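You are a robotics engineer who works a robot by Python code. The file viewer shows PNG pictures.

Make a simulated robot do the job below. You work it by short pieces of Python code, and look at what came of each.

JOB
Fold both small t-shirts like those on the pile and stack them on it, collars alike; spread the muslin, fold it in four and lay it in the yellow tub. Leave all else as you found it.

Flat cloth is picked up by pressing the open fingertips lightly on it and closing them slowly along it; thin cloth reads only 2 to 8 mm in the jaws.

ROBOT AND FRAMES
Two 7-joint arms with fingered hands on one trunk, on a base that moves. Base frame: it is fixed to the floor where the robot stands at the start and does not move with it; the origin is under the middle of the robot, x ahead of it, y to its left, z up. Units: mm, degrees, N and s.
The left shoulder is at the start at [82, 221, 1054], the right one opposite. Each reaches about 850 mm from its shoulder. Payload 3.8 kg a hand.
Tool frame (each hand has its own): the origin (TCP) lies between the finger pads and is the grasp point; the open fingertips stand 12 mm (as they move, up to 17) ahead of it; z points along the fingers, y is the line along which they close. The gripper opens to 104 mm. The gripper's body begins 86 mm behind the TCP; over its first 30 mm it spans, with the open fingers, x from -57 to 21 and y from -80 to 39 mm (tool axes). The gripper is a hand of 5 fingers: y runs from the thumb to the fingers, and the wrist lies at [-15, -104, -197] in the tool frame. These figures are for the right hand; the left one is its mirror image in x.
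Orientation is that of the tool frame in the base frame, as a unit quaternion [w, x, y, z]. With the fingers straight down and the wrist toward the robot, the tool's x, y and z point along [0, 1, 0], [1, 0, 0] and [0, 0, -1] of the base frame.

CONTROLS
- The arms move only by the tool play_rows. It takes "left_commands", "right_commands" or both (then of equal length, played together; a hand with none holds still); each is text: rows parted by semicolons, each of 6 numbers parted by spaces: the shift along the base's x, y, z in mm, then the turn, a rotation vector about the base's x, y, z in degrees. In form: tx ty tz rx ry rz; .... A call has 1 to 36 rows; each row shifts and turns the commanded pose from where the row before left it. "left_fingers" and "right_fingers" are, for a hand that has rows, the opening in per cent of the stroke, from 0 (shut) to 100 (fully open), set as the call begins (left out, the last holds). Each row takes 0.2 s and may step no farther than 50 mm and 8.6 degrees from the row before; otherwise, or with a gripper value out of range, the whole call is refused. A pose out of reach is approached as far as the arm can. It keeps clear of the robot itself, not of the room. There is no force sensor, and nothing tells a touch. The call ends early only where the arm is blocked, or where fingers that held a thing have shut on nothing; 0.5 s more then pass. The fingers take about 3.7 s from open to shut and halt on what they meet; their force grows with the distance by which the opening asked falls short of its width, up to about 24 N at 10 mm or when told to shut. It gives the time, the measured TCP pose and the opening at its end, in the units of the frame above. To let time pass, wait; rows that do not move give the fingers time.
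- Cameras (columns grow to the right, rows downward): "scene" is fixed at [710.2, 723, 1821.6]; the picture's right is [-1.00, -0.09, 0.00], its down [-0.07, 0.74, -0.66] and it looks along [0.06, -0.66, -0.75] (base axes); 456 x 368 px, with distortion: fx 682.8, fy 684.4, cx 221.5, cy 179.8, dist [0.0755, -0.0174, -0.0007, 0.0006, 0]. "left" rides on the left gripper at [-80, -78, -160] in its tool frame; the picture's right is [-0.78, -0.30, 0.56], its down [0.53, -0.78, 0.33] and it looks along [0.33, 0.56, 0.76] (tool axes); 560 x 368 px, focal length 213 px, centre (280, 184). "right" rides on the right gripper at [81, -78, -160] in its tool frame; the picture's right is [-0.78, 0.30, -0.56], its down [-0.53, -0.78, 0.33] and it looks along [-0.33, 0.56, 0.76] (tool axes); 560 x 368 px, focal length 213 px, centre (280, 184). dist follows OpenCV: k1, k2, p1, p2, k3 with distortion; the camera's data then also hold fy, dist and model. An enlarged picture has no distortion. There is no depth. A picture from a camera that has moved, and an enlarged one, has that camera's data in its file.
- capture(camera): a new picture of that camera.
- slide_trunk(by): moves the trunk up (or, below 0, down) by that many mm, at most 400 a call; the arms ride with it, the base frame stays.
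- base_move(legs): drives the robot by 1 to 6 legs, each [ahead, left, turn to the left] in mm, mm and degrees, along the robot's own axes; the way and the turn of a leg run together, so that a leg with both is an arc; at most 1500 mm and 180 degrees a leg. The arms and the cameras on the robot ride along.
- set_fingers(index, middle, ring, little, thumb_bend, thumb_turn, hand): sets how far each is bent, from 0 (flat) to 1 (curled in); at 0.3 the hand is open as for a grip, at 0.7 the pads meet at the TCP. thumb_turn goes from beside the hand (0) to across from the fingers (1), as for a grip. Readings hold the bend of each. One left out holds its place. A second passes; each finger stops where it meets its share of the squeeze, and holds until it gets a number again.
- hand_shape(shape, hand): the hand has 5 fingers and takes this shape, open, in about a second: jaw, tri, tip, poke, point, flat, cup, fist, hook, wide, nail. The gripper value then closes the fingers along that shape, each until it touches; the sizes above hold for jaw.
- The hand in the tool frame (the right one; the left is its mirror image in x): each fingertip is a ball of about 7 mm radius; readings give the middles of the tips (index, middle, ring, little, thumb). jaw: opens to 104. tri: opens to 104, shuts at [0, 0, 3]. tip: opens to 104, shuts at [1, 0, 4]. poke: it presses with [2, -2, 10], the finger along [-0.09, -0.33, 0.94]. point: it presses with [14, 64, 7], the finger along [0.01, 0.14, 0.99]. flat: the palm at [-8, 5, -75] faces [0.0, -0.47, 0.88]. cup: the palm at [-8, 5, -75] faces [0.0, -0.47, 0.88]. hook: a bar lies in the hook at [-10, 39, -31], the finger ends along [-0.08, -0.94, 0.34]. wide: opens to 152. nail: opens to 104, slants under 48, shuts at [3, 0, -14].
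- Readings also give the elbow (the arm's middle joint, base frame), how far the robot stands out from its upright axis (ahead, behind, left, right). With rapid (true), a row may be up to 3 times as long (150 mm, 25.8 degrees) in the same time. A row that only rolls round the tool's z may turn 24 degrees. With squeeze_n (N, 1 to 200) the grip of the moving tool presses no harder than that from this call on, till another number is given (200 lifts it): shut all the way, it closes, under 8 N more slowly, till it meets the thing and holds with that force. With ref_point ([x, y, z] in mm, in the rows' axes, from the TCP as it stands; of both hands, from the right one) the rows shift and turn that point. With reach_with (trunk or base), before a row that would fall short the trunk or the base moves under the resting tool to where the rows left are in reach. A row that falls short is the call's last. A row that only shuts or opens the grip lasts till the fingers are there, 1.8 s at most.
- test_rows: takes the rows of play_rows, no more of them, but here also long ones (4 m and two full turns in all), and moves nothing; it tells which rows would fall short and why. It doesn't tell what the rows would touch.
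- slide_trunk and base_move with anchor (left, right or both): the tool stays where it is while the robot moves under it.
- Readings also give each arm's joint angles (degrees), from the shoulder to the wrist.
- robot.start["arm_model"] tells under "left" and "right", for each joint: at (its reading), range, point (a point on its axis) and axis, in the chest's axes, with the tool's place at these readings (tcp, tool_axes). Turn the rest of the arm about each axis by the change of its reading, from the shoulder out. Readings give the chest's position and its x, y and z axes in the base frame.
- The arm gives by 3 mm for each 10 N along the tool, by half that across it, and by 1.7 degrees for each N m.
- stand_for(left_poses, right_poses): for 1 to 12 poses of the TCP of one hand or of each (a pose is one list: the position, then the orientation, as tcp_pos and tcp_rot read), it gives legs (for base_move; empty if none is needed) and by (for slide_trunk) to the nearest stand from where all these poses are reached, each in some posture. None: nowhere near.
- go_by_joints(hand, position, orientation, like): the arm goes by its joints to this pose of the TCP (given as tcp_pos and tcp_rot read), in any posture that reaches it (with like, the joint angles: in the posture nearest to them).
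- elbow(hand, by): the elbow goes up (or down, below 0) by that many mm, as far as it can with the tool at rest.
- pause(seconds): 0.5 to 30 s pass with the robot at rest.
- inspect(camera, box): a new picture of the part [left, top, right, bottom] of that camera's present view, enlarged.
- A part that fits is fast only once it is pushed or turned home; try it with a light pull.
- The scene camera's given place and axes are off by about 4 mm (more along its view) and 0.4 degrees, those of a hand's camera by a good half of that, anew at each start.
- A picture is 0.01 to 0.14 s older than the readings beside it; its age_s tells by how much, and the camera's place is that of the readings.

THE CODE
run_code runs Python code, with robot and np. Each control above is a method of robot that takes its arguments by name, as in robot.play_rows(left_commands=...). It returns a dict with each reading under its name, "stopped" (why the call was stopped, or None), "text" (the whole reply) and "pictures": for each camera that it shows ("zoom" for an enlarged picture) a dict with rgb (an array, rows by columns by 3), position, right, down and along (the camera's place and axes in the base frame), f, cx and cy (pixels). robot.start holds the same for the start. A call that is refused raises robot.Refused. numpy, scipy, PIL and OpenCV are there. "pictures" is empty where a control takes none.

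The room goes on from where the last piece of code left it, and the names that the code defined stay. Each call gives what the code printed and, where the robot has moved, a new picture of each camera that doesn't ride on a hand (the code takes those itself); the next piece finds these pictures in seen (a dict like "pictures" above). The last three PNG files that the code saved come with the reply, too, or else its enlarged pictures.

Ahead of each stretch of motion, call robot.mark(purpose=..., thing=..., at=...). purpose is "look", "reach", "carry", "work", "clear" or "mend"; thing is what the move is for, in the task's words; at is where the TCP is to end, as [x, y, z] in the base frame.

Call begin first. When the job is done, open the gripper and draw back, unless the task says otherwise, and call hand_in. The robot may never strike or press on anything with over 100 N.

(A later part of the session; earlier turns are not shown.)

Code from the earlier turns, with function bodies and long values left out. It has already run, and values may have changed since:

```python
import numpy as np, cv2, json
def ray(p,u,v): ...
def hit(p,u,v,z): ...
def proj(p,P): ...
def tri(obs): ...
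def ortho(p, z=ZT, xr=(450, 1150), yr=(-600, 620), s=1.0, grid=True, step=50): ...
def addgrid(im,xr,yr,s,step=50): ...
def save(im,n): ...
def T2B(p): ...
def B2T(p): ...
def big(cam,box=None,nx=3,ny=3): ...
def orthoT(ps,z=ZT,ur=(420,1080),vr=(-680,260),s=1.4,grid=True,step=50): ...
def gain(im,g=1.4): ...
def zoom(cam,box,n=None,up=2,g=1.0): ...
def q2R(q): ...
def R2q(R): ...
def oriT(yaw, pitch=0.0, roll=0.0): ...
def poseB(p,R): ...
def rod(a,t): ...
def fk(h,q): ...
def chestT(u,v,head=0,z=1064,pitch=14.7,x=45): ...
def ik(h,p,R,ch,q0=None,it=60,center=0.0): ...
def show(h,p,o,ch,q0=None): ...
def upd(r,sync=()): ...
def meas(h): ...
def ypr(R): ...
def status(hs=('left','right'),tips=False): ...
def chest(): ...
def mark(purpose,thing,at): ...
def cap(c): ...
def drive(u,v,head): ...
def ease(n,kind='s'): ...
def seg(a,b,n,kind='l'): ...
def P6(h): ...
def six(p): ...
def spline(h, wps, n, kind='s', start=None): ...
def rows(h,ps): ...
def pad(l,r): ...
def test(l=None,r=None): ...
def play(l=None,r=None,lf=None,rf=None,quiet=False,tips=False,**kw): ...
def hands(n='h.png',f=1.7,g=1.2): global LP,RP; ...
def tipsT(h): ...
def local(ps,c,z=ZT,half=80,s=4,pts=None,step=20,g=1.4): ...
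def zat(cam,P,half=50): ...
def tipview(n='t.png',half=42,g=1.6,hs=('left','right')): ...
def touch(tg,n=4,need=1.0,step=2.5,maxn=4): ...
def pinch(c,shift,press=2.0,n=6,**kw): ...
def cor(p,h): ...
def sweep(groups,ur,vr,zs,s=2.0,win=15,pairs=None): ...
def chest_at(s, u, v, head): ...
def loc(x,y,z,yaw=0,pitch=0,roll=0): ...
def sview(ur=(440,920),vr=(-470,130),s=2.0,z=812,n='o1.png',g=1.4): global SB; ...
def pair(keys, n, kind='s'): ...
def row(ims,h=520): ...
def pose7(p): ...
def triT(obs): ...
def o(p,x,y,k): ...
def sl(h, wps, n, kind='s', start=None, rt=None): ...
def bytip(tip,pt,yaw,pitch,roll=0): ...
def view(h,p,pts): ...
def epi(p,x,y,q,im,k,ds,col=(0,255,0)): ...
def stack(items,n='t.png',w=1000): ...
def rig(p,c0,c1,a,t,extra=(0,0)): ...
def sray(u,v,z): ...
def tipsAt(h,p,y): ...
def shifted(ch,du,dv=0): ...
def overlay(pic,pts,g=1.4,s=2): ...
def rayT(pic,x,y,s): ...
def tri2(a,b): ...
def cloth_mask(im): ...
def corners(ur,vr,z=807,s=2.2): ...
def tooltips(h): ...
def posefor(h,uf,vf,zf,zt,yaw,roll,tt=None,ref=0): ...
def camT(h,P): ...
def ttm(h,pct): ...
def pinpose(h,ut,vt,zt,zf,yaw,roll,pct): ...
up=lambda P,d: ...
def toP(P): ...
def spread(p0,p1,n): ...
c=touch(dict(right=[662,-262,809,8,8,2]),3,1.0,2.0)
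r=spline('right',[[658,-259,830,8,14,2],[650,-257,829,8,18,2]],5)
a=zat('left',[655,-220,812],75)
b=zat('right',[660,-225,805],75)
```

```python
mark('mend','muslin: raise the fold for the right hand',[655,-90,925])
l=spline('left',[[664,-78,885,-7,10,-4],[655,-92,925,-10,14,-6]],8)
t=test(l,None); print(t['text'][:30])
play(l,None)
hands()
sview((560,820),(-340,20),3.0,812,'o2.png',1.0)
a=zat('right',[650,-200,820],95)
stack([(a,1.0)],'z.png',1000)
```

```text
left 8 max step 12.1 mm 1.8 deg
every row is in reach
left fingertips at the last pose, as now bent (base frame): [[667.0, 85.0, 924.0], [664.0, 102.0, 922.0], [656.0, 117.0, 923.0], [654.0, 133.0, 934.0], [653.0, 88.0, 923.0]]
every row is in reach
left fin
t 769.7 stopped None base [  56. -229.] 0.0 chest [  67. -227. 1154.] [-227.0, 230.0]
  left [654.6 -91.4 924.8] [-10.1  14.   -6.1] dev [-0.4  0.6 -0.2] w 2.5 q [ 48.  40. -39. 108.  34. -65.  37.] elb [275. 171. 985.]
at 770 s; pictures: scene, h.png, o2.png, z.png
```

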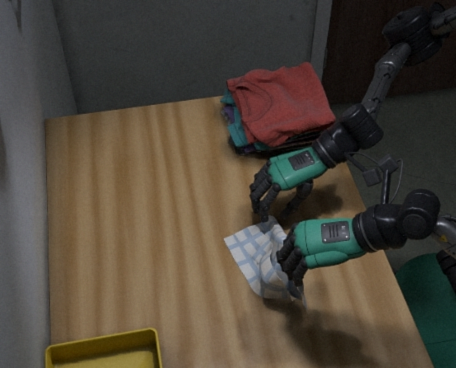

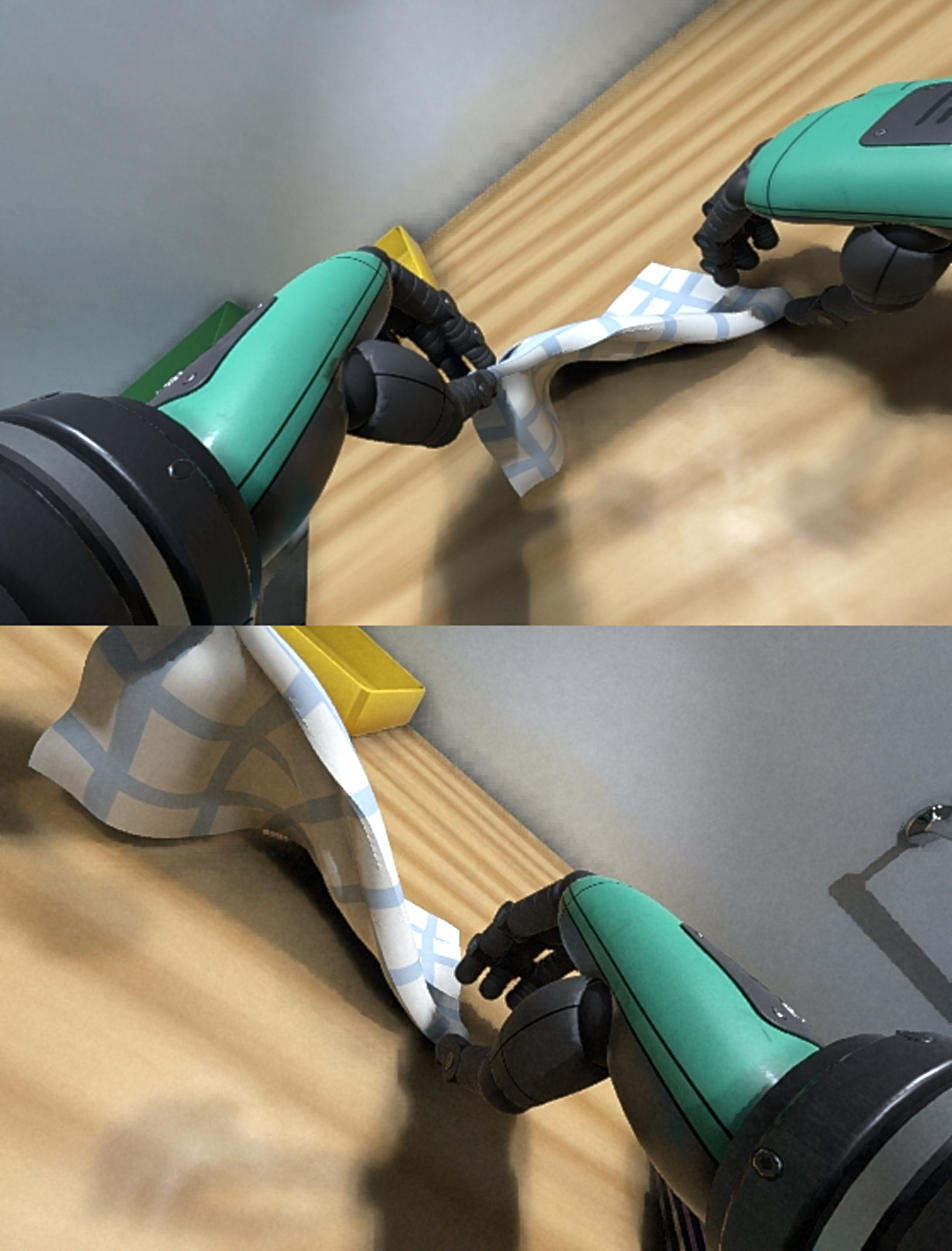

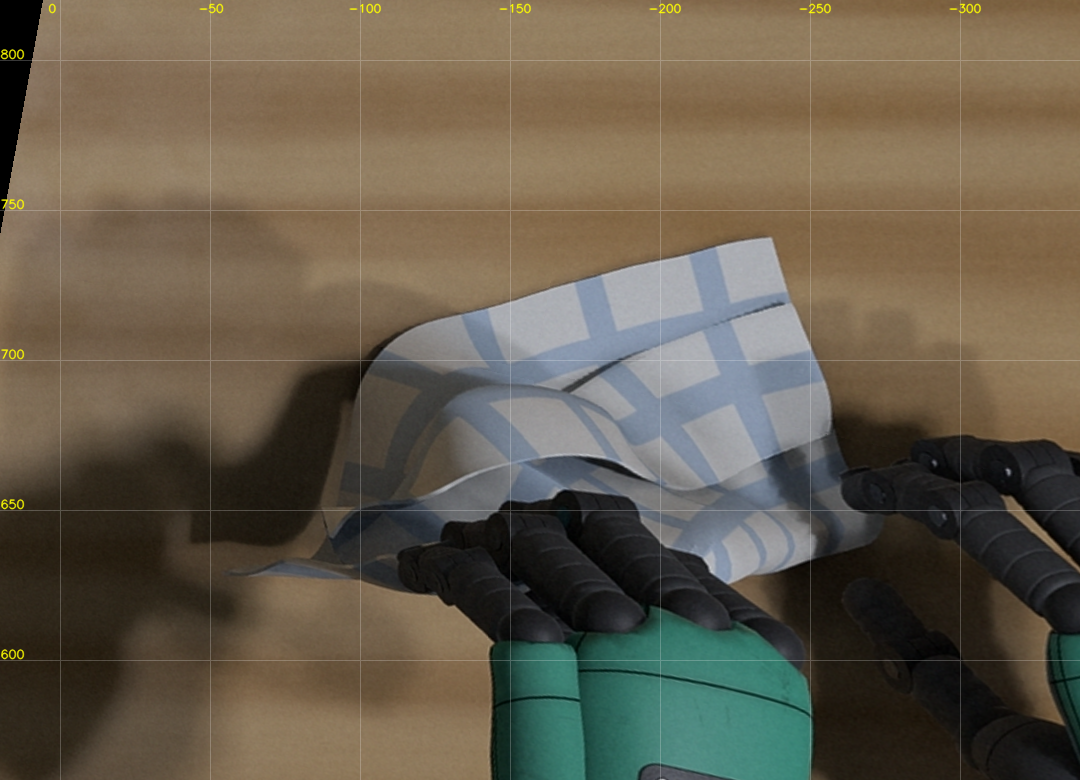

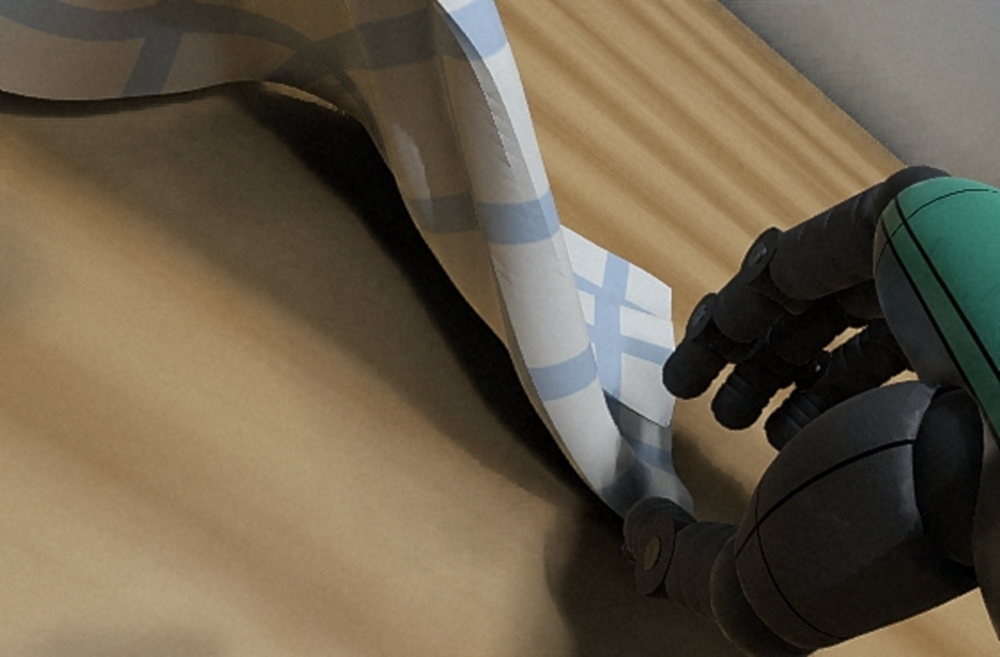

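```python
b=zat('left',[640,-215,830],70)
stack([(b,1.0)],'z2.png',1000)
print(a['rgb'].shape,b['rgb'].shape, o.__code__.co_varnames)
```

```text
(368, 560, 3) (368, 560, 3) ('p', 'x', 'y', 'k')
at 770 s; pictures: z2.png
```

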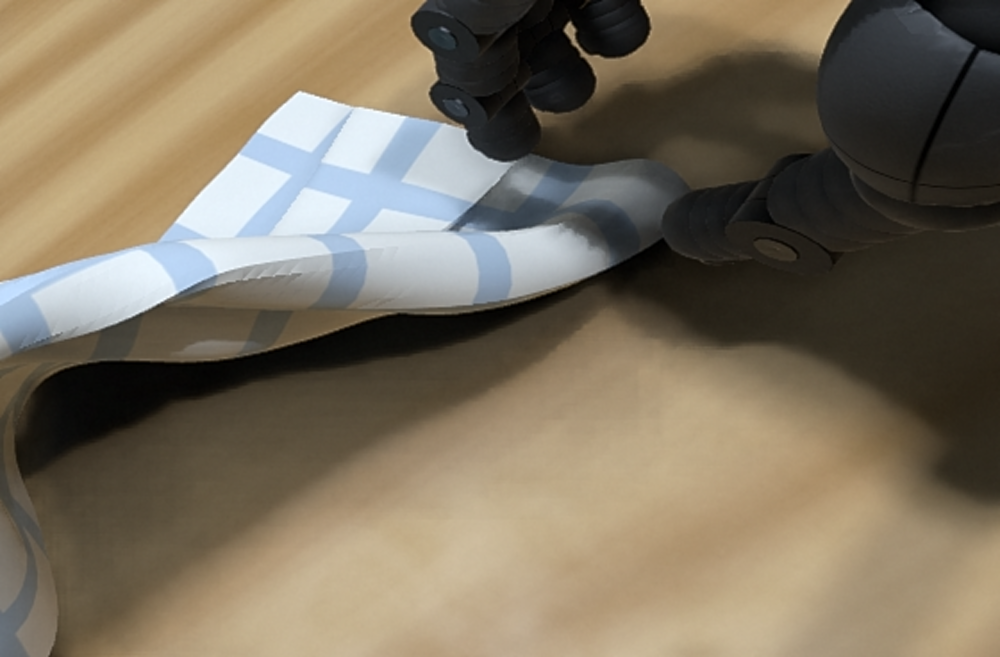

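```python
k=1000/560
print('s5',triT([o(a,565,372,k),o(b,493,268,k)]))
print('s4',triT([o(a,517,218,k),o(b,350,268,k)]))
print('s6',triT([o(a,632,485,k),o(b,620,232,k)]))
print('farcorner',triT([o(a,671,288,k),o(b,300,93,k)]))
print('tab corner',triT([o(a,668,426,k),o(b,520,158,k)]))
print(tipsT('right').round(1))
print(camT('left',P6('left')),camT('right',P6('right')))
```

```text
s5 (array([ 654.4, -223.3,  821.3]), [5.3, 5.3])
s4 (array([ 656.5, -191.6,  851.9]), [6.5, 6.5])
s6 (array([ 658.3, -261.2,  794.1]), [4.3, 4.3])
farcorner (array([ 766.9, -249.2,  782.4]), [5.2, 5.2])
tab corner (array([ 697.9, -269.4,  783.6]), [4.5, 4.5])
[[ 669.8 -246.5  830.3]
 [ 672.1 -263.7  830.5]
 [ 672.7 -281.3  833.7]
 [ 674.  -295.9  845.8]
 [ 630.4 -258.8  819.6]]
[ 529.65225361 -133.70437291 1068.640829  ] [ 516.25374111 -199.68940127  959.66152267]
at 770 s; pictures: none, as the robot has not moved
```

```python
mark('mend','muslin: right thumb under the raised fold',[642,-228,816])
r=spline('right',[[634,-246,826,8,19,2],[630,-232,819,8,20,2],[641,-229,815.5,8,20,2]],8)
t=test(None,r); print(t['text'][:30])
if t['text'].startswith('every'):
    play(None,r)
    print(tipsT('right').round(1))
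    a=zat('right',[645,-222,815],55); b=zat('left',[645,-222,825],55)
    stack([(a,1.1),(b,1.0)],'z.png',1000)
```

```text
right 8 max step 8.5 mm 0.6 deg
every row is in reach
right fingertips at the last pose, as now bent (base frame): [[694.0, -31.0, 818.0], [702.0, -46.0, 818.0], [707.0, -62.0, 821.0], [712.0, -77.0, 832.0], [660.0, -52.0, 806.0]]
every row is in reach
right fi
t 772.2 stopped None base [  56. -229.] 0.0 chest [  67. -227. 1154.] [-227.0, 230.0]
  right [ 640.5 -227.8  814.7] [ 7.9 20.1  2.1] dev [-0.5  1.2 -0.8] w 29.1 q [ 48.  25. -62.  98.  -0. -62.  62.] elb [ 295. -545.  946.]
[[ 660.6 -218.5  817.3]
 [ 662.9 -235.7  817.4]
 [ 663.4 -253.4  820.5]
 [ 664.2 -268.1  832.5]
 [ 621.6 -230.6  805.2]]
at 772 s; pictures: scene, z.png
```

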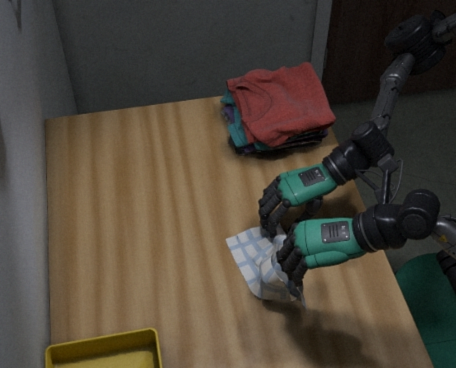

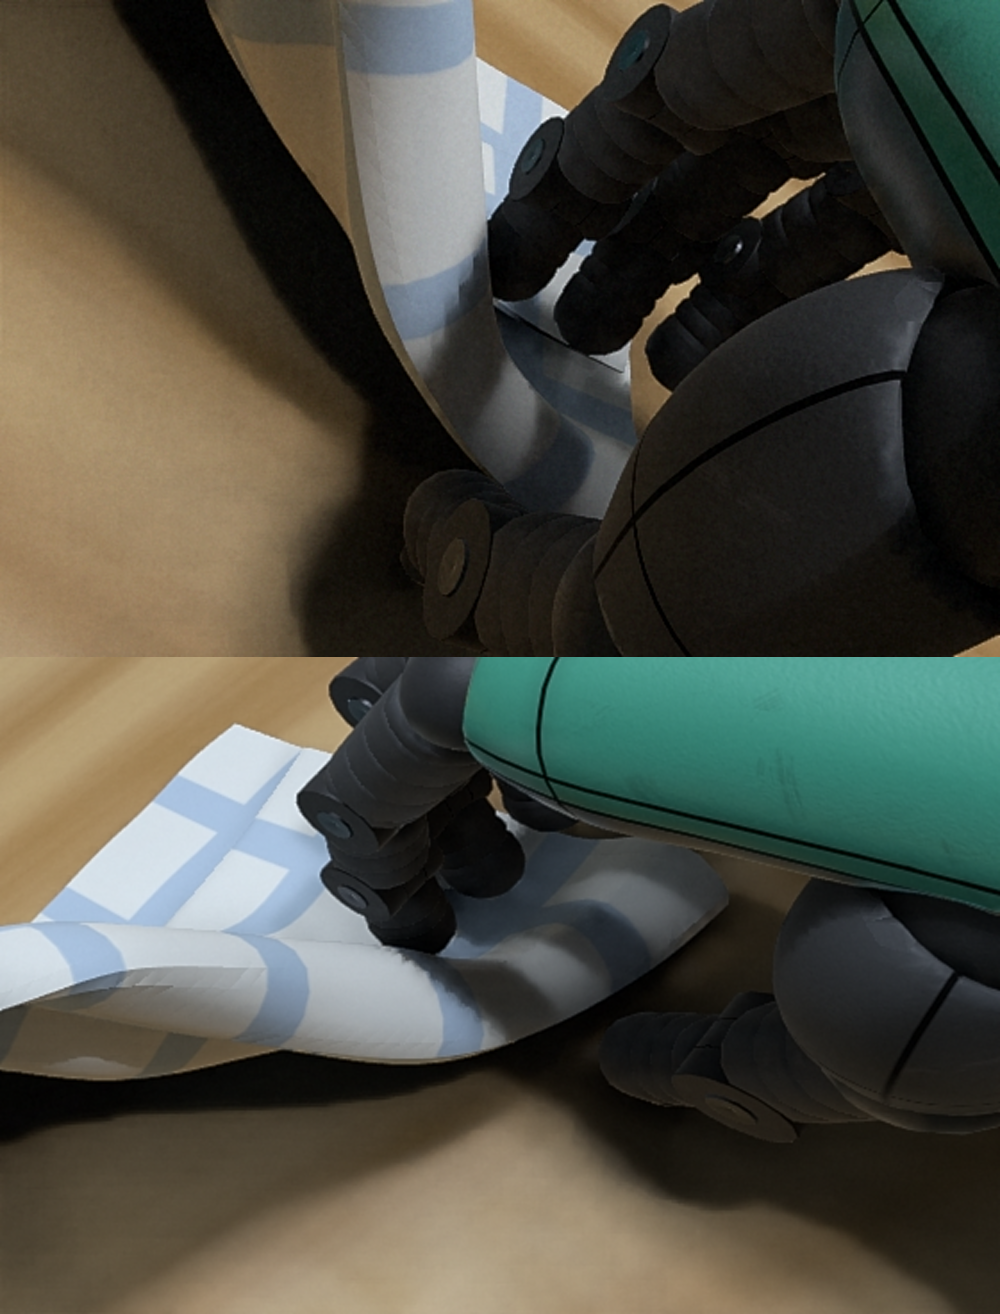

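```python
r=spline('right',[[646,-223.5,811.5,8,20,2]],5,'l'); r=list(r)+[r[-1]]*3
play(None,r,rf=0,tips=True)
print(tipsT('right').round(1))
a=zat('right',[645,-222,815],55); b=zat('left',[645,-222,825],55)
stack([(a,1.1),(b,1.0)],'z.png',1000)
```

```text
t 774.2 stopped None base [  56. -229.] 0.0 chest [  67. -227. 1154.] [-227.0, 230.0]
  right [ 645.  -222.4  811.2] [ 7.8 20.2  2.2] dev [-1.   1.1 -0.3] w 0.0 q [ 48.  23. -62.  96.  -1. -61.  62.] elb [ 298. -538.  945.]
    tips [[8.5, 2.7, 4.1], [-12.2, 2.2, 4.5], [-28.0, -0.4, 0.9], [-43.2, 1.4, -12.4], [0.2, -7.0, 4.4]] [0.69, 0.71, 0.72, 0.72, 0.7, 1.0]
[[ 647.6 -213.3  808.6]
 [ 650.4 -233.8  807.3]
 [ 649.1 -250.1  809.2]
 [ 648.6 -266.   821.8]
 [ 639.9 -222.8  804.7]]
at 775 s; pictures: scene, z.png
```

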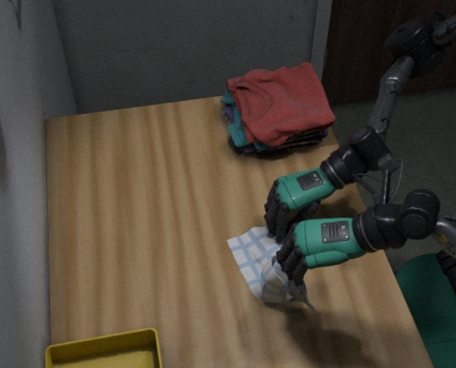

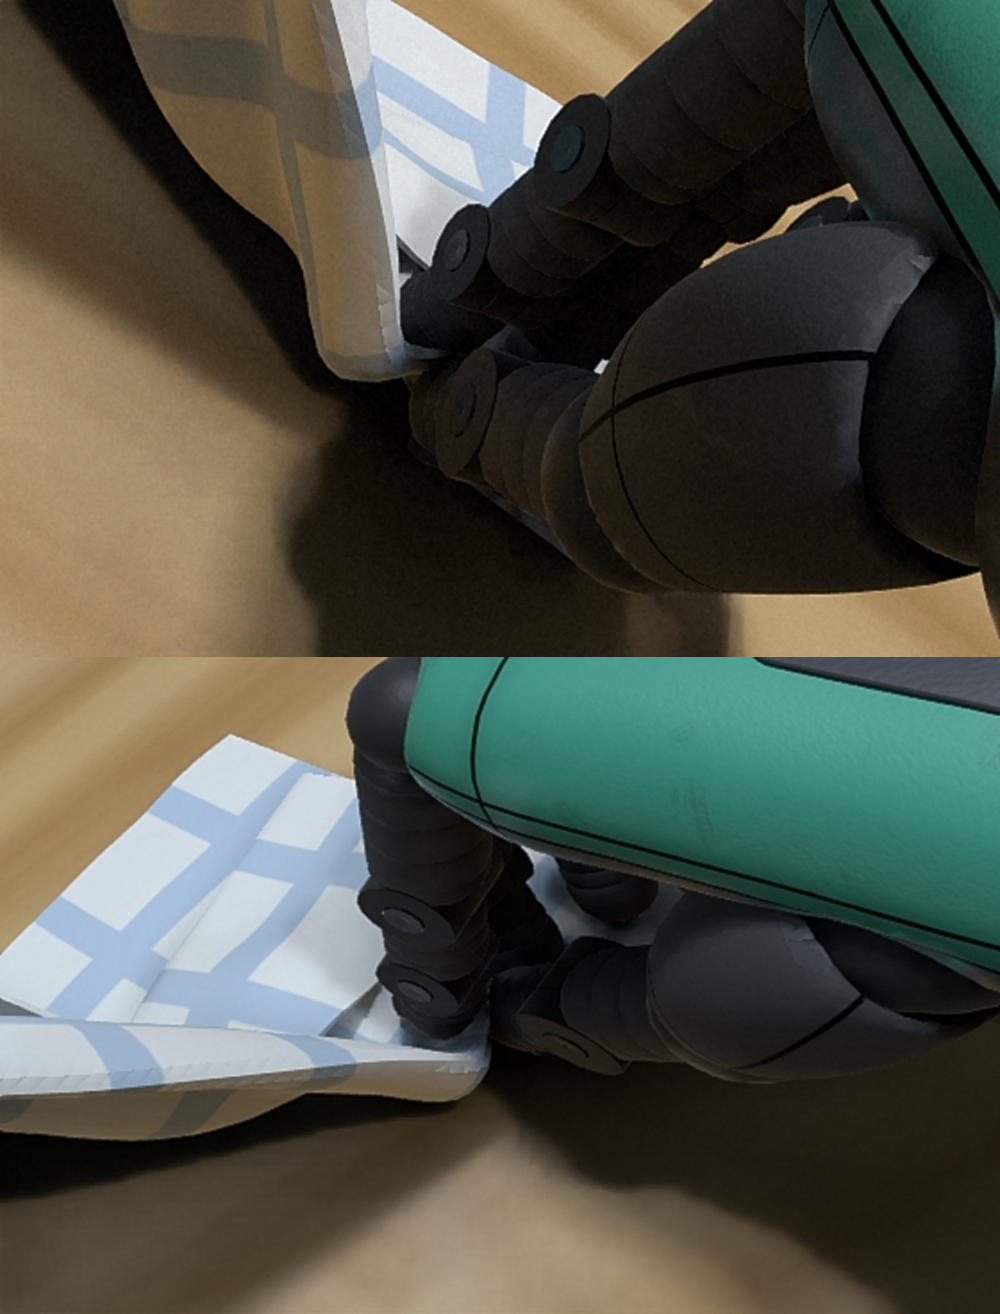

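```python
mark('mend','muslin: hang the strip by its fold',[690,-160,975])
L=[];Rr=[]
pl=P6('left'); pr=P6('right')
for s in np.linspace(0,1,15)[1:]:
    e=3*s*s-2*s**3
    a_=pl+(np.array([690,-78,978,-10,16,-6])-pl)*e
    b_=pr+(np.array([682,-240,968,13,16,5])-pr)*e
    d=b_[:3]+np.array([9,0,10])-a_[:3]
    want=166-3*e
    dv=np.sqrt(max(want**2-d[0]**2-d[2]**2,1))
    b_[1]=a_[1]-dv if s>0.05 else b_[1]
    L.append(a_);Rr.append(b_)
print(np.round(Rr,0)[[0,2,5,8,13]], [round(np.linalg.norm(camT('left',x)-camT('right',y))) for x,y in zip(L,Rr)])
t=test(L,Rr); print(t['text'][:30])
if t['text'].startswith('every'):
    play(L,Rr,tips=True)
    hands()
    s_=zat('scene',[690,-160,900],150)
    stack([(s_,1.4)],'z.png',900)
```

```text
[[ 647. -223.  814.    8.   20.    2.]
 [ 650. -229.  830.    9.   20.    2.]
 [ 660. -239.  873.   10.   18.    3.]
 [ 672. -243.  922.   12.   17.    4.]
 [ 682. -241.  968.   13.   16.    5.]] [135, 131, 126, 119, 112, 106, 99, 94, 91, 88, 87, 86, 86, 86]
left 14 max step 6.9 mm 0.2 deg
right 14 max step 17.2 mm 0.8 deg
every row is in reach
left fingertips at the last pose, as now bent (base frame): [[697.0, 108.0, 977.0], [694.0, 125.0, 975.0], [686.0, 139.0, 976.0], [683.0, 155.0, 986.0], [683.0, 111.0, 976.0]]
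right fingertips at the last pose, as now bent (base frame): [[721.0, -36.0, 964.0], [729.0, -52.0, 962.0], [734.0, -70.0, 964.0], [740.0, -85.0, 976.0], [716.0, -48.0, 962.0]]
every row is in reach
left fin
t 778.3 stopped None base [  56. -229.] 0.0 chest [  67. -227. 1154.] [-227.0, 230.0]
  left [690.1 -78.5 977.5] [-9.7 15.8 -6.3] dev [ 0.1 -0.5 -0.5] w 2.5 q [ 56.  39. -38. 102.  39. -67.  32.] elb [ 301.  163. 1008.]
    tips [[-5.6, 11.3, 4.1], [11.6, 9.5, 4.6], [27.3, 2.4, -0.2], [42.1, 5.1, -12.2], [-1.3, -2.6, 1.2]] [0.67, 0.68, 0.71, 0.71, 0.71, 1.0]
  right [ 681.6 -240.6  967.4] [12.9 16.2  4.7] dev [-0.4  0.4 -0.6] w 0.0 q [ 65.  25. -54.  98.  28. -69.  44.] elb [ 347. -550. 1016.]
    tips [[8.3, 3.4, 4.9], [-9.1, 2.7, 4.4], [-28.0, -0.4, 0.9], [-43.2, 1.4, -12.4], [0.2, -6.2, 4.2]] [0.69, 0.71, 0.72, 0.72, 0.7, 1.0]
at 779 s; pictures: scene, h.png, z.png
```

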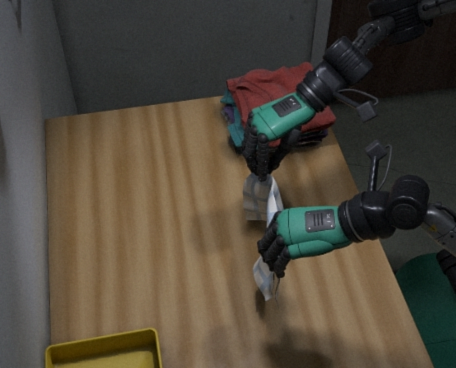

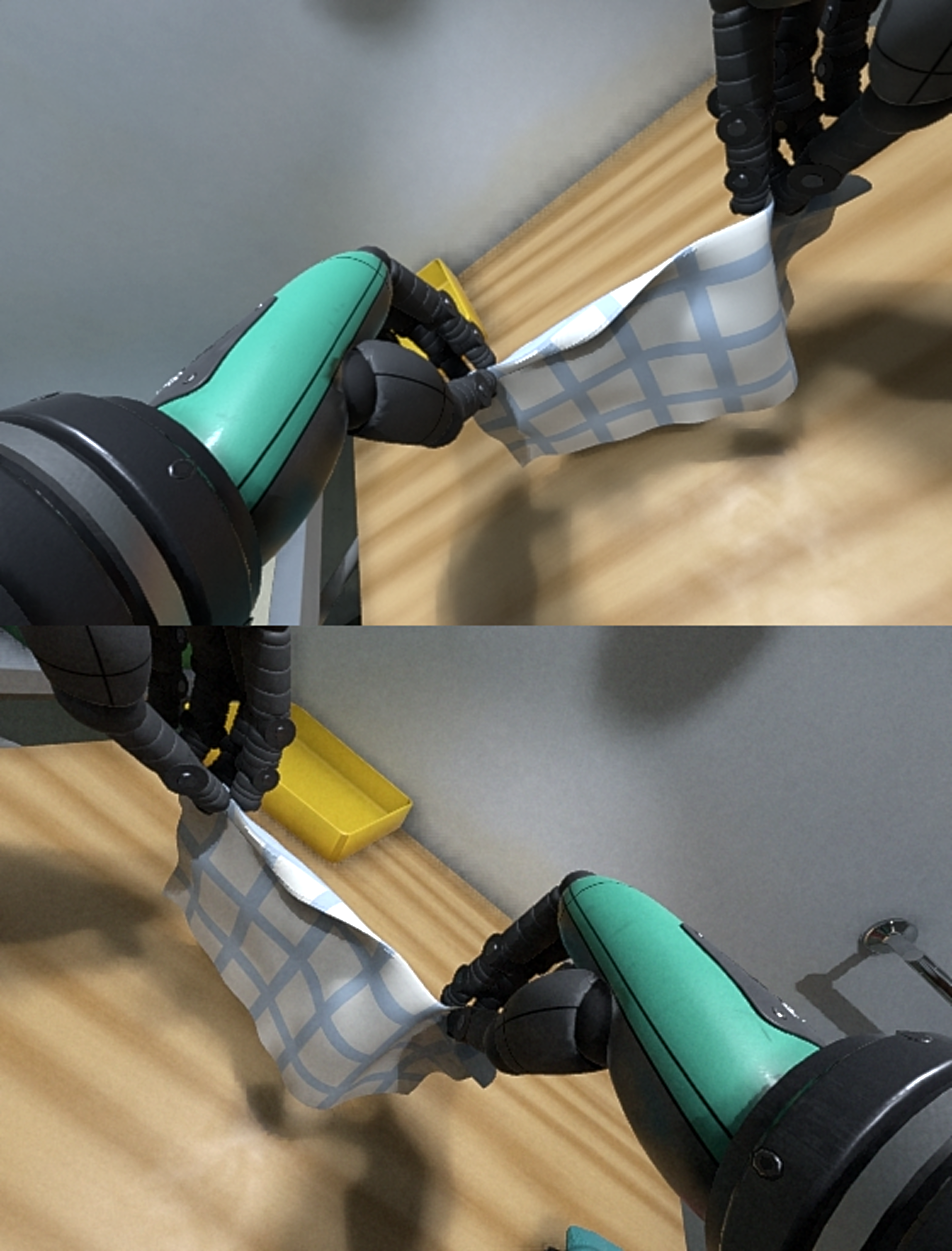

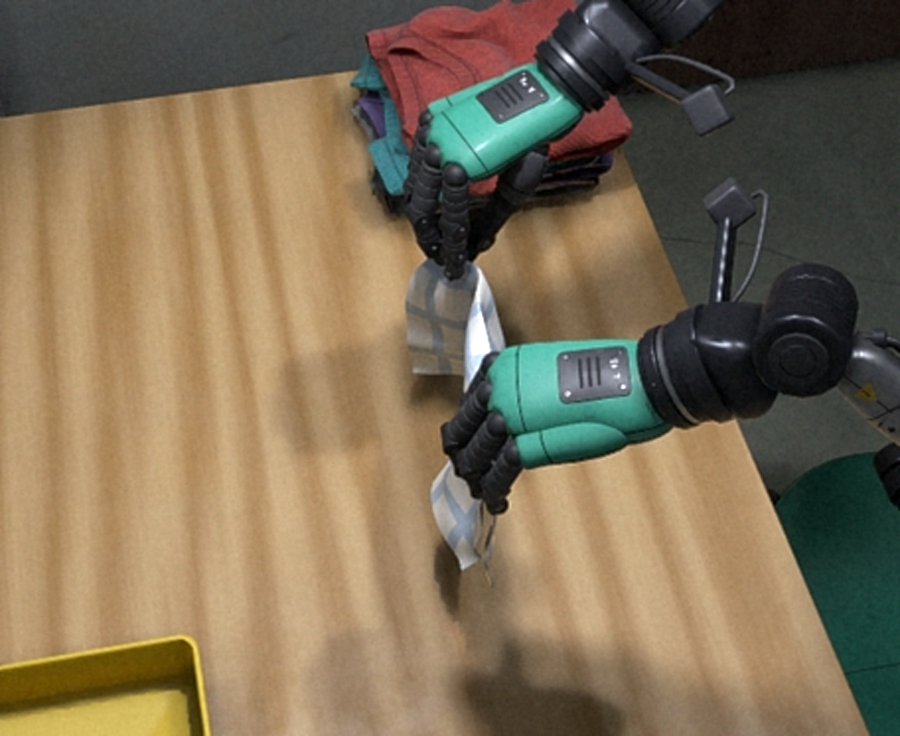

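```python
a=zat('right',[680,-230,900],95); b=zat('left',[680,-240,910],95); s_=zat('scene',[690,-240,910],75)
stack([(a,1.3),(b,1.1)],'z.png',900); stack([(s_,1.5)],'z2.png',900)
```

```text
at 779 s; pictures: z.png, z2.png
```

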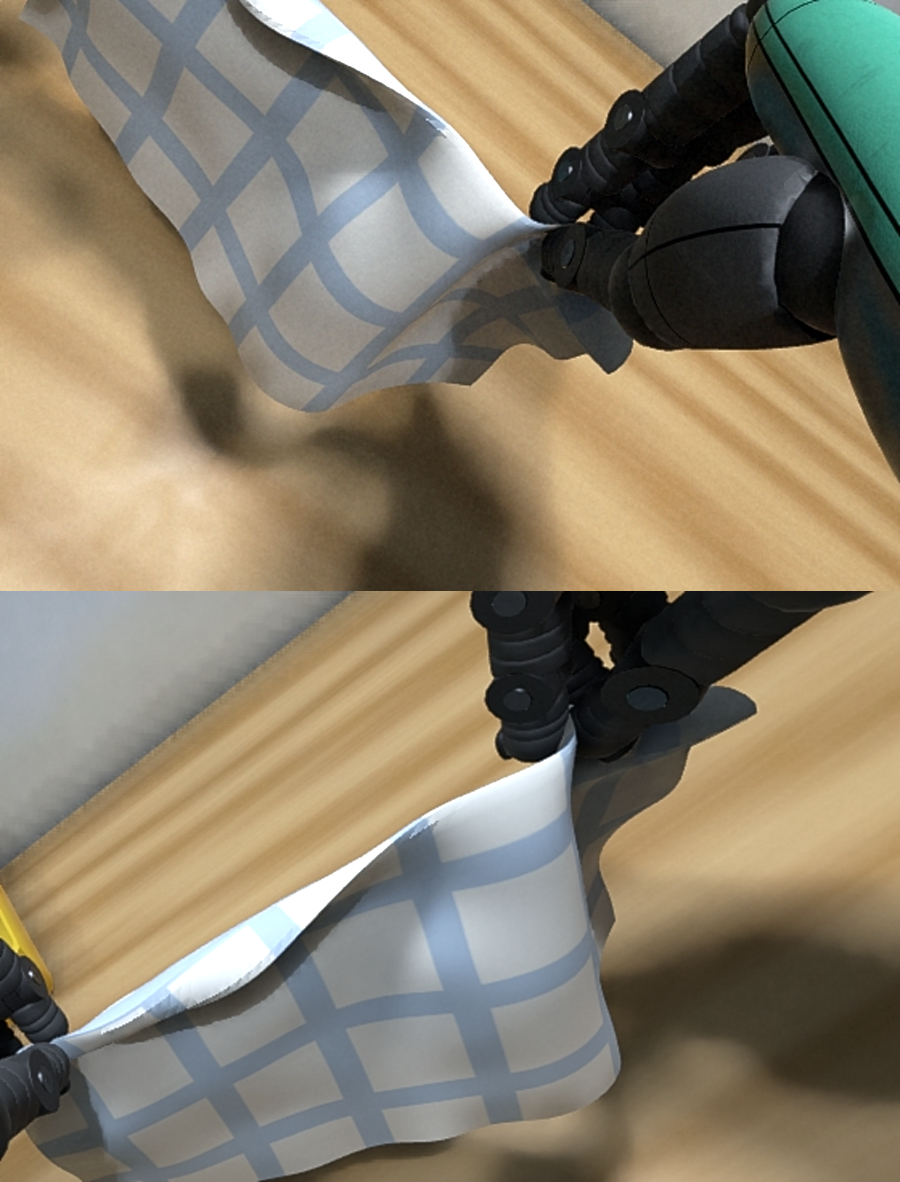

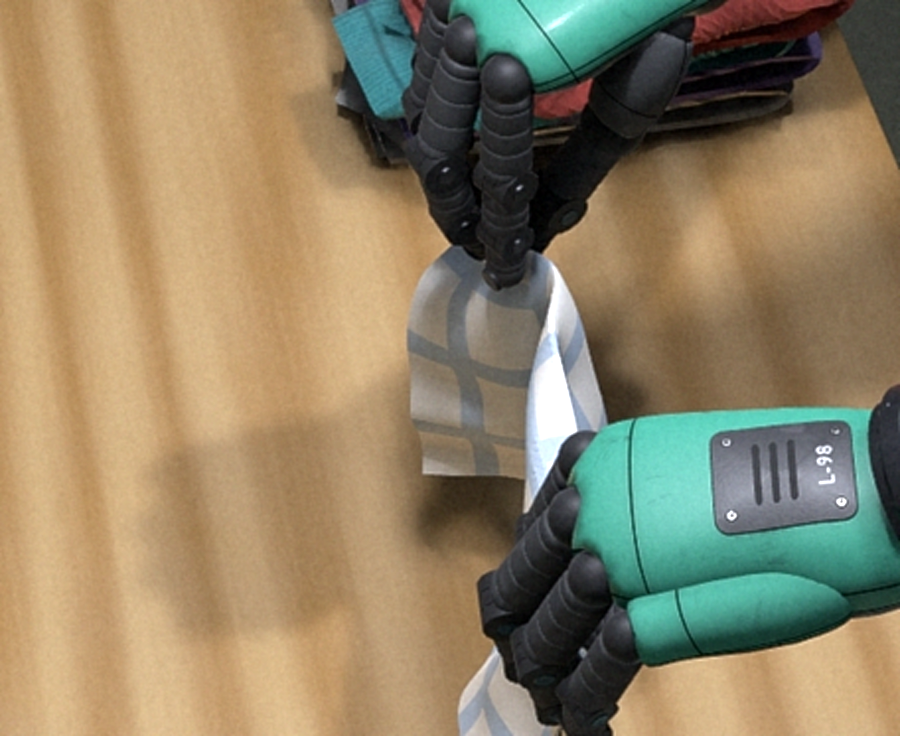

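```python
mark('carry','muslin: lay the halved strip flat',[610,-140,822])
def both(u,v,z,pi,yr=8,rr=7): 
    return [u+8,v,z,-12,pi,-6],[u-8,v-163,z-10,yr,pi,rr]
W=[both(735,-100,980,16,11,6),both(768,-118,968,16),both(760,-112,945,17),both(735,-92,922,20),both(705,-72,895,24)]
l=spline('left',[w[0] for w in W],20); r=spline('right',[w[1] for w in W],20)
print([round(np.linalg.norm(camT('left',x)-camT('right',y))) for x,y in zip(l,r)])
print([round(np.linalg.norm(x[:3]-y[:3]-[9,0,10])) for x,y in zip(l,r)])
t=test(l,r); print(t['text'][:30])
if t['text'].startswith('every'):
    play(l,r)
    hands()
    s_=zat('scene',[740,-160,840],140)
    stack([(s_,1.4)],'z.png',900)
```

```text
[87, 88, 89, 90, 91, 91, 90, 88, 86, 85, 85, 85, 86, 87, 88, 89, 89, 90, 91, 91]
[163, 164, 164, 165, 165, 165, 166, 166, 164, 162, 162, 162, 162, 162, 163, 163, 163, 163, 163, 163]
left 20 max step 15.8 mm 1.0 deg
right 20 max step 14.7 mm 1.1 deg
every row is in reach
left fingertips at the last pose, as now bent (base frame): [[717.0, 119.0, 896.0], [715.0, 136.0, 894.0], [708.0, 151.0, 893.0], [704.0, 167.0, 904.0], [703.0, 123.0, 893.0]]
right fingertips at the last pose, as now bent (base frame): [[735.0, -26.0, 882.0], [742.0, -42.0, 880.0], [745.0, -61.0, 880.0], [749.0, -77.0, 891.0], [730.0, -37.0, 878.0]]
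every row is in reach
left fin
t 783.4 stopped None base [  56. -229.] 0.0 chest [  67. -227. 1154.] [-227.0, 230.0]
  left [712.6 -71.7 894.9] [-12.2  23.9  -5.8] dev [-0.4  0.3 -0.1] w 2.5 q [ 46.  39. -39.  96.  31. -45.  30.] elb [270. 164. 975.]
  right [ 695.7 -234.2  884.4] [ 8.2 23.8  7.2] dev [-1.3  0.8 -0.6] w 0.0 q [ 54.  24. -55.  94.   9. -56.  55.] elb [ 316. -543.  967.]
at 784 s; pictures: scene, h.png, z.png
```

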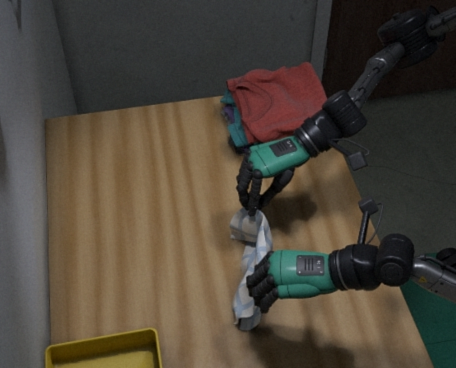

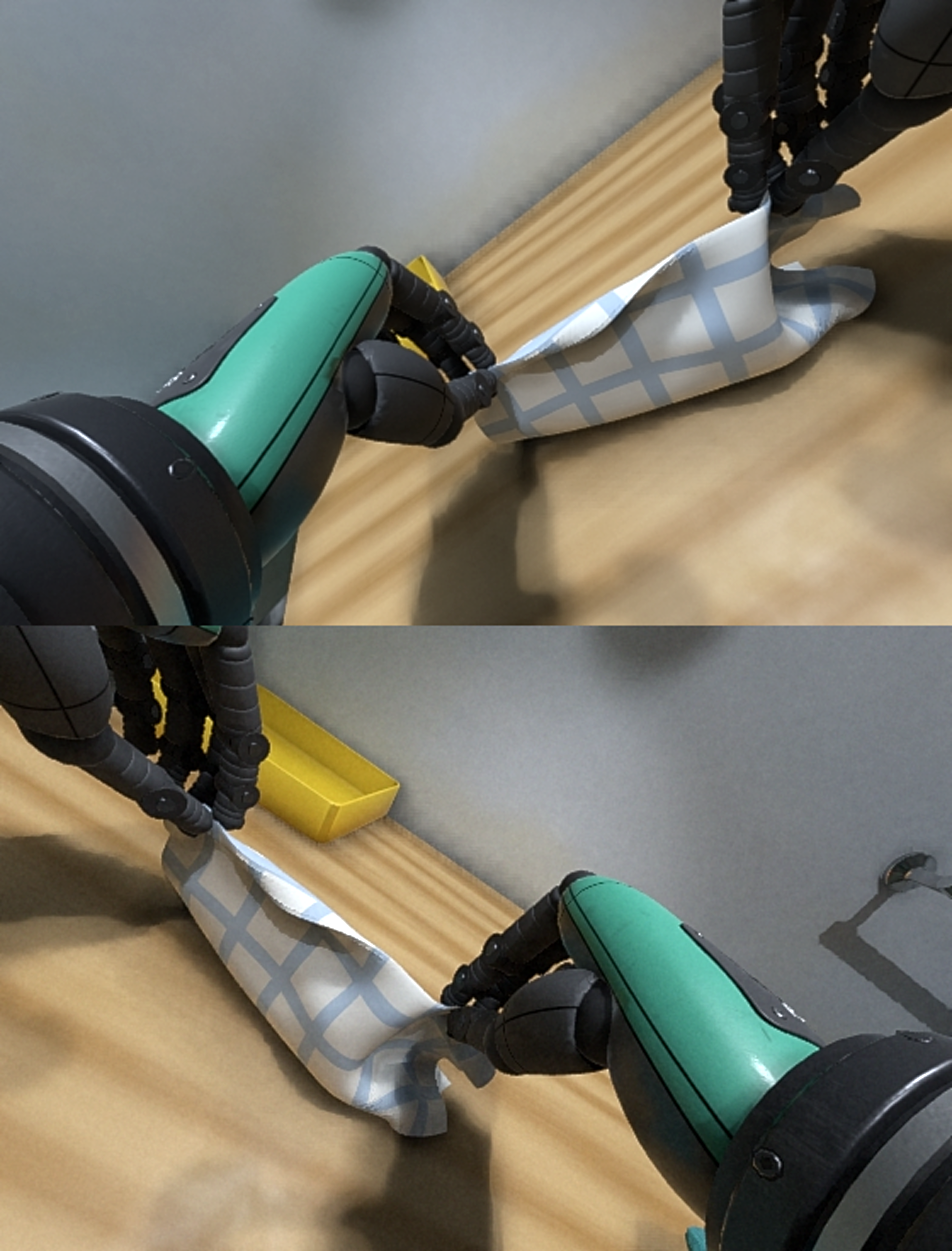

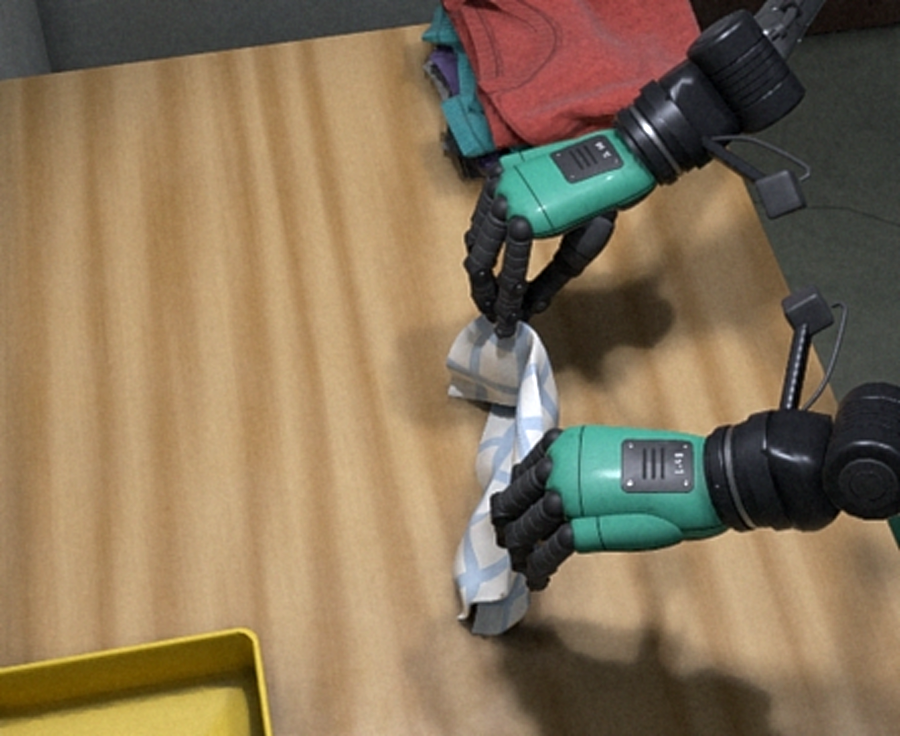

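```python
W=[both(665,-62,880,27),both(620,-58,856,31)]
l=spline('left',[w[0] for w in W],8); r=spline('right',[w[1] for w in W],8)
t=test(l,r); print(t['text'][:30])
if t['text'].startswith('every'):
    play(l,r)
    hands()
    sview((540,800),(-340,20),3.0,812,'o2.png',1.1)
```

```text
left 8 max step 14.6 mm 1.1 deg
right 8 max step 14.6 mm 1.1 deg
every row is in reach
left fingertips at the last pose, as now bent (base frame): [[631.0, 110.0, 858.0], [630.0, 127.0, 856.0], [622.0, 141.0, 855.0], [617.0, 157.0, 865.0], [618.0, 113.0, 853.0]]
right fingertips at the last pose, as now bent (base frame): [[648.0, -36.0, 844.0], [657.0, -52.0, 841.0], [660.0, -70.0, 841.0], [663.0, -87.0, 852.0], [645.0, -46.0, 838.0]]
every row is in reach
left fin
t 785.9 stopped None base [  56. -229.] 0.0 chest [  67. -227. 1154.] [-227.0, 230.0]
  left [628.  -58.7 856.3] [-11.9  31.   -5.9] dev [ 0.  -0.7  0.3] w 2.5 q [ 21.  47. -30. 114.  12. -35.  43.] elb [177. 198. 950.]
  right [ 610.3 -220.2  845.3] [ 8.2 31.2  7. ] dev [-1.7  0.8 -0.7] w 0.0 q [ 38.  28. -59. 109. -15. -56.  68.] elb [ 255. -565.  924.]
at 786 s; pictures: scene, h.png, o2.png
```

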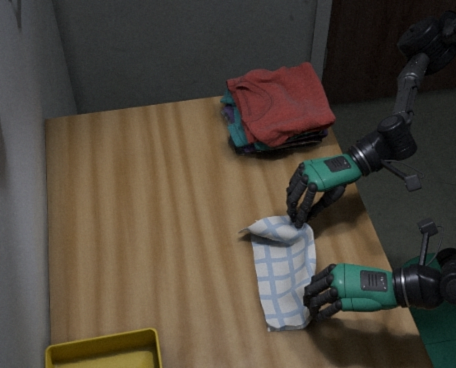

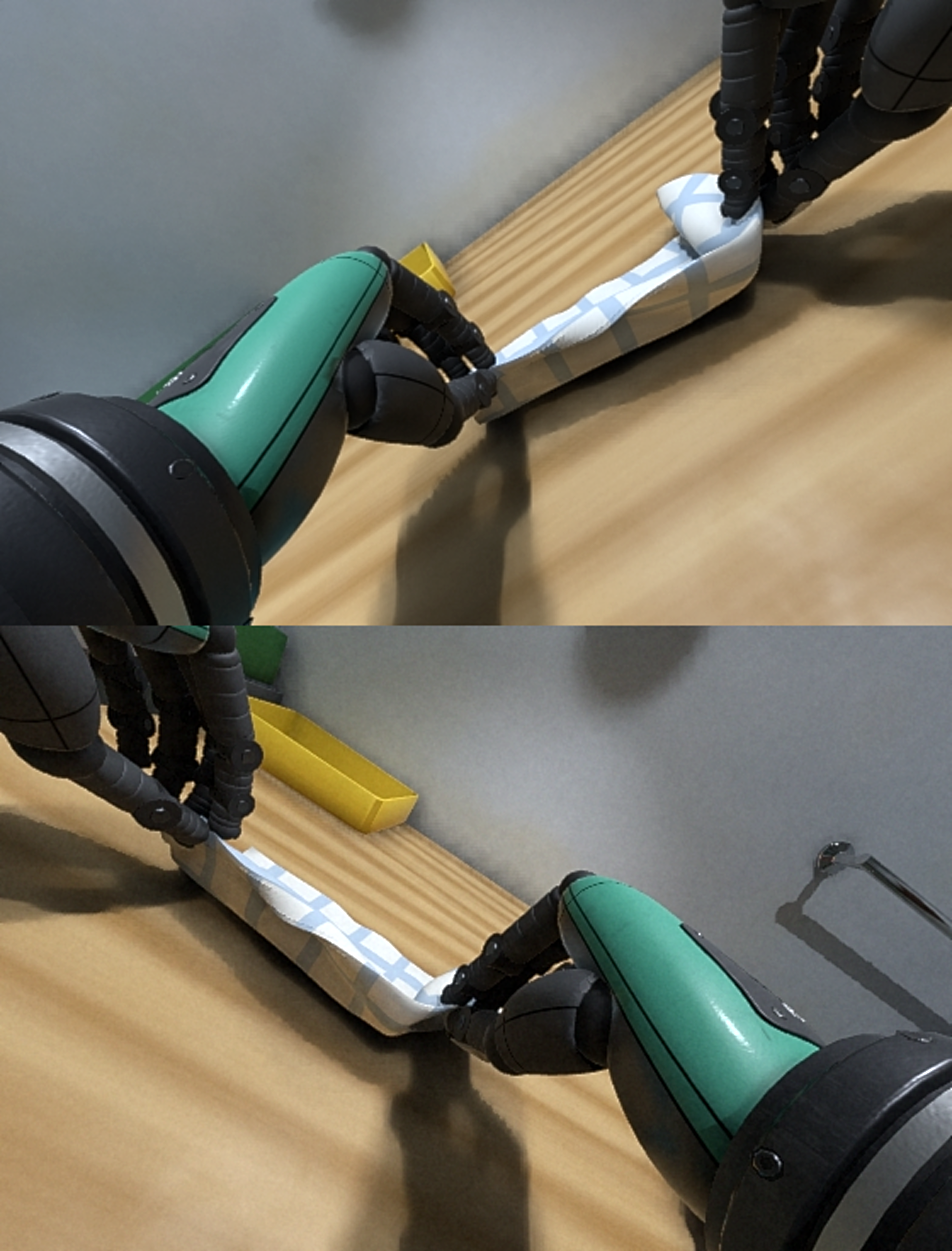

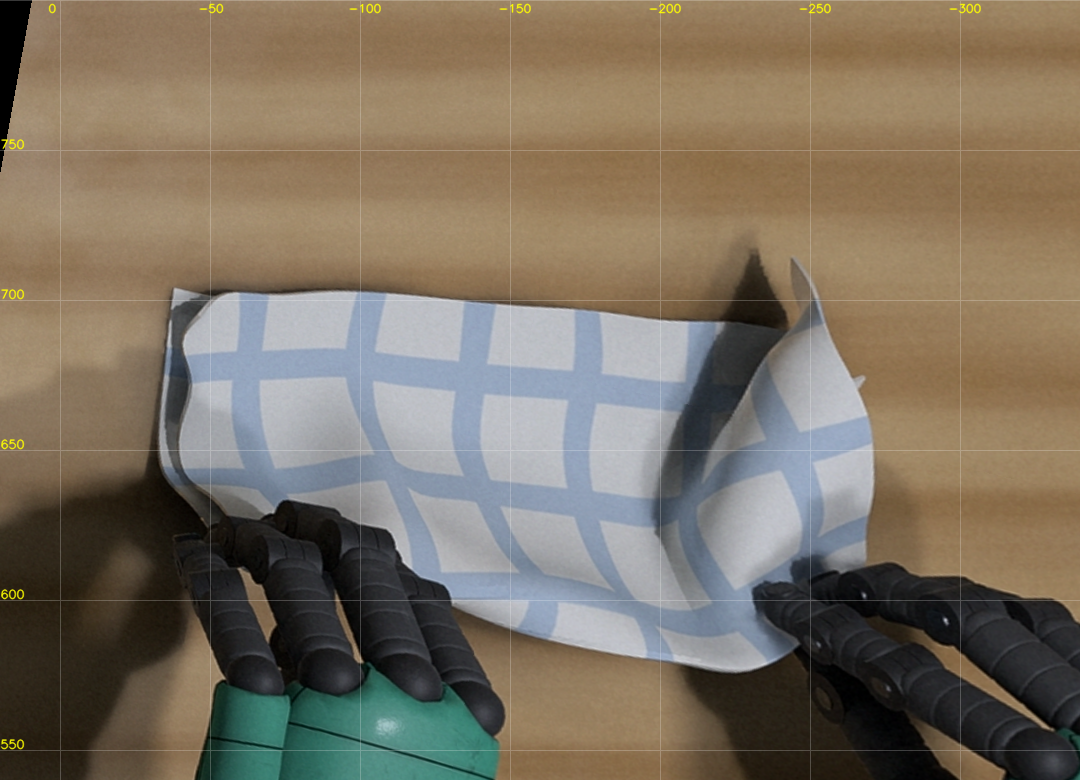

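```python
for yr,pr_,rr in [(-25,33,10),(-25,25,10),(-20,20,10),(-25,15,10),(-15,20,8)]:
    l=spline('left',[[622,-57,838,-14,14,-8]],8); r=spline('right',[[603,-221,830,yr,pr_,rr]],8)
    print((yr,pr_,rr),[round(np.linalg.norm(camT('left',x)-camT('right',y))) for x,y in zip(l,r)])
    t=test(l,r)
```

```text
(-25, 33, 10) [90, 83, 75, 67, 62, 59, 58, 59]
left 8 max step 2.9 mm 2.7 deg
right 8 max step 2.8 mm 4.9 deg
every row is in reach
left fingertips at the last pose, as now bent (base frame): [[626.0, 108.0, 837.0], [624.0, 125.0, 834.0], [617.0, 140.0, 835.0], [616.0, 157.0, 845.0], [611.0, 112.0, 836.0]]
right fingertips at the last pose, as now bent (base frame): [[644.0, -40.0, 829.0], [644.0, -58.0, 825.0], [637.0, -75.0, 824.0], [630.0, -91.0, 834.0], [636.0, -47.0, 822.0]]
(-25, 25, 10) [90, 81, 72, 63, 55, 49, 45, 43]
left 8 max step 2.9 mm 2.7 deg
right 8 max step 2.8 mm 5.0 deg
every row is in reach
left fingertips at the last pose, as now bent (base frame): [[626.0, 108.0, 837.0], [624.0, 125.0, 834.0], [617.0, 140.0, 835.0], [616.0, 157.0, 845.0], [611.0, 112.0, 836.0]]
right fingertips at the last pose, as now bent (base frame): [[644.0, -40.0, 828.0], [643.0, -57.0, 824.0], [636.0, -75.0, 823.0], [631.0, -92.0, 834.0], [636.0, -46.0, 823.0]]
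(-20, 20, 10) [91, 83, 75, 67, 60, 54, 50, 47]
left 8 max step 2.9 mm 2.7 deg
right 8 max step 2.8 mm 4.5 deg
every row is in reach
left fingertips at the last pose, as now bent (base frame): [[626.0, 108.0, 837.0], [624.0, 125.0, 834.0], [617.0, 140.0, 835.0], [616.0, 157.0, 845.0], [611.0, 112.0, 836.0]]
right fingertips at the last pose, as now bent (base frame): [[644.0, -39.0, 828.0], [644.0, -57.0, 824.0], [638.0, -75.0, 823.0], [635.0, -92.0, 834.0], [635.0, -47.0, 823.0]]
(-25, 15, 10) [89, 80, 70, 60, 53, 48, 46, 45]
left 8 max step 2.9 mm 2.7 deg
right 8 max step 2.8 mm 5.5 deg
every row is in reach
left fingertips at the last pose, as now bent (base frame): [[626.0, 108.0, 837.0], [624.0, 125.0, 834.0], [617.0, 140.0, 835.0], [616.0, 157.0, 845.0], [611.0, 112.0, 836.0]]
right fingertips at the last pose, as now bent (base frame): [[644.0, -40.0, 827.0], [642.0, -57.0, 823.0], [635.0, -75.0, 823.0], [632.0, -92.0, 834.0], [635.0, -46.0, 824.0]]
(-15, 20, 8) [91, 85, 78, 70, 64, 58, 54, 52]
left 8 max step 2.9 mm 2.7 deg
right 8 max step 2.8 mm 3.9 deg
every row is in reach
left fingertips at the last pose, as now bent (base frame): [[626.0, 108.0, 837.0], [624.0, 125.0, 834.0], [617.0, 140.0, 835.0], [616.0, 157.0, 845.0], [611.0, 112.0, 836.0]]
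right fingertips at the last pose, as now bent (base frame): [[643.0, -39.0, 827.0], [644.0, -57.0, 824.0], [640.0, -75.0, 824.0], [638.0, -92.0, 836.0], [635.0, -47.0, 823.0]]
at 786 s; pictures: scene
```

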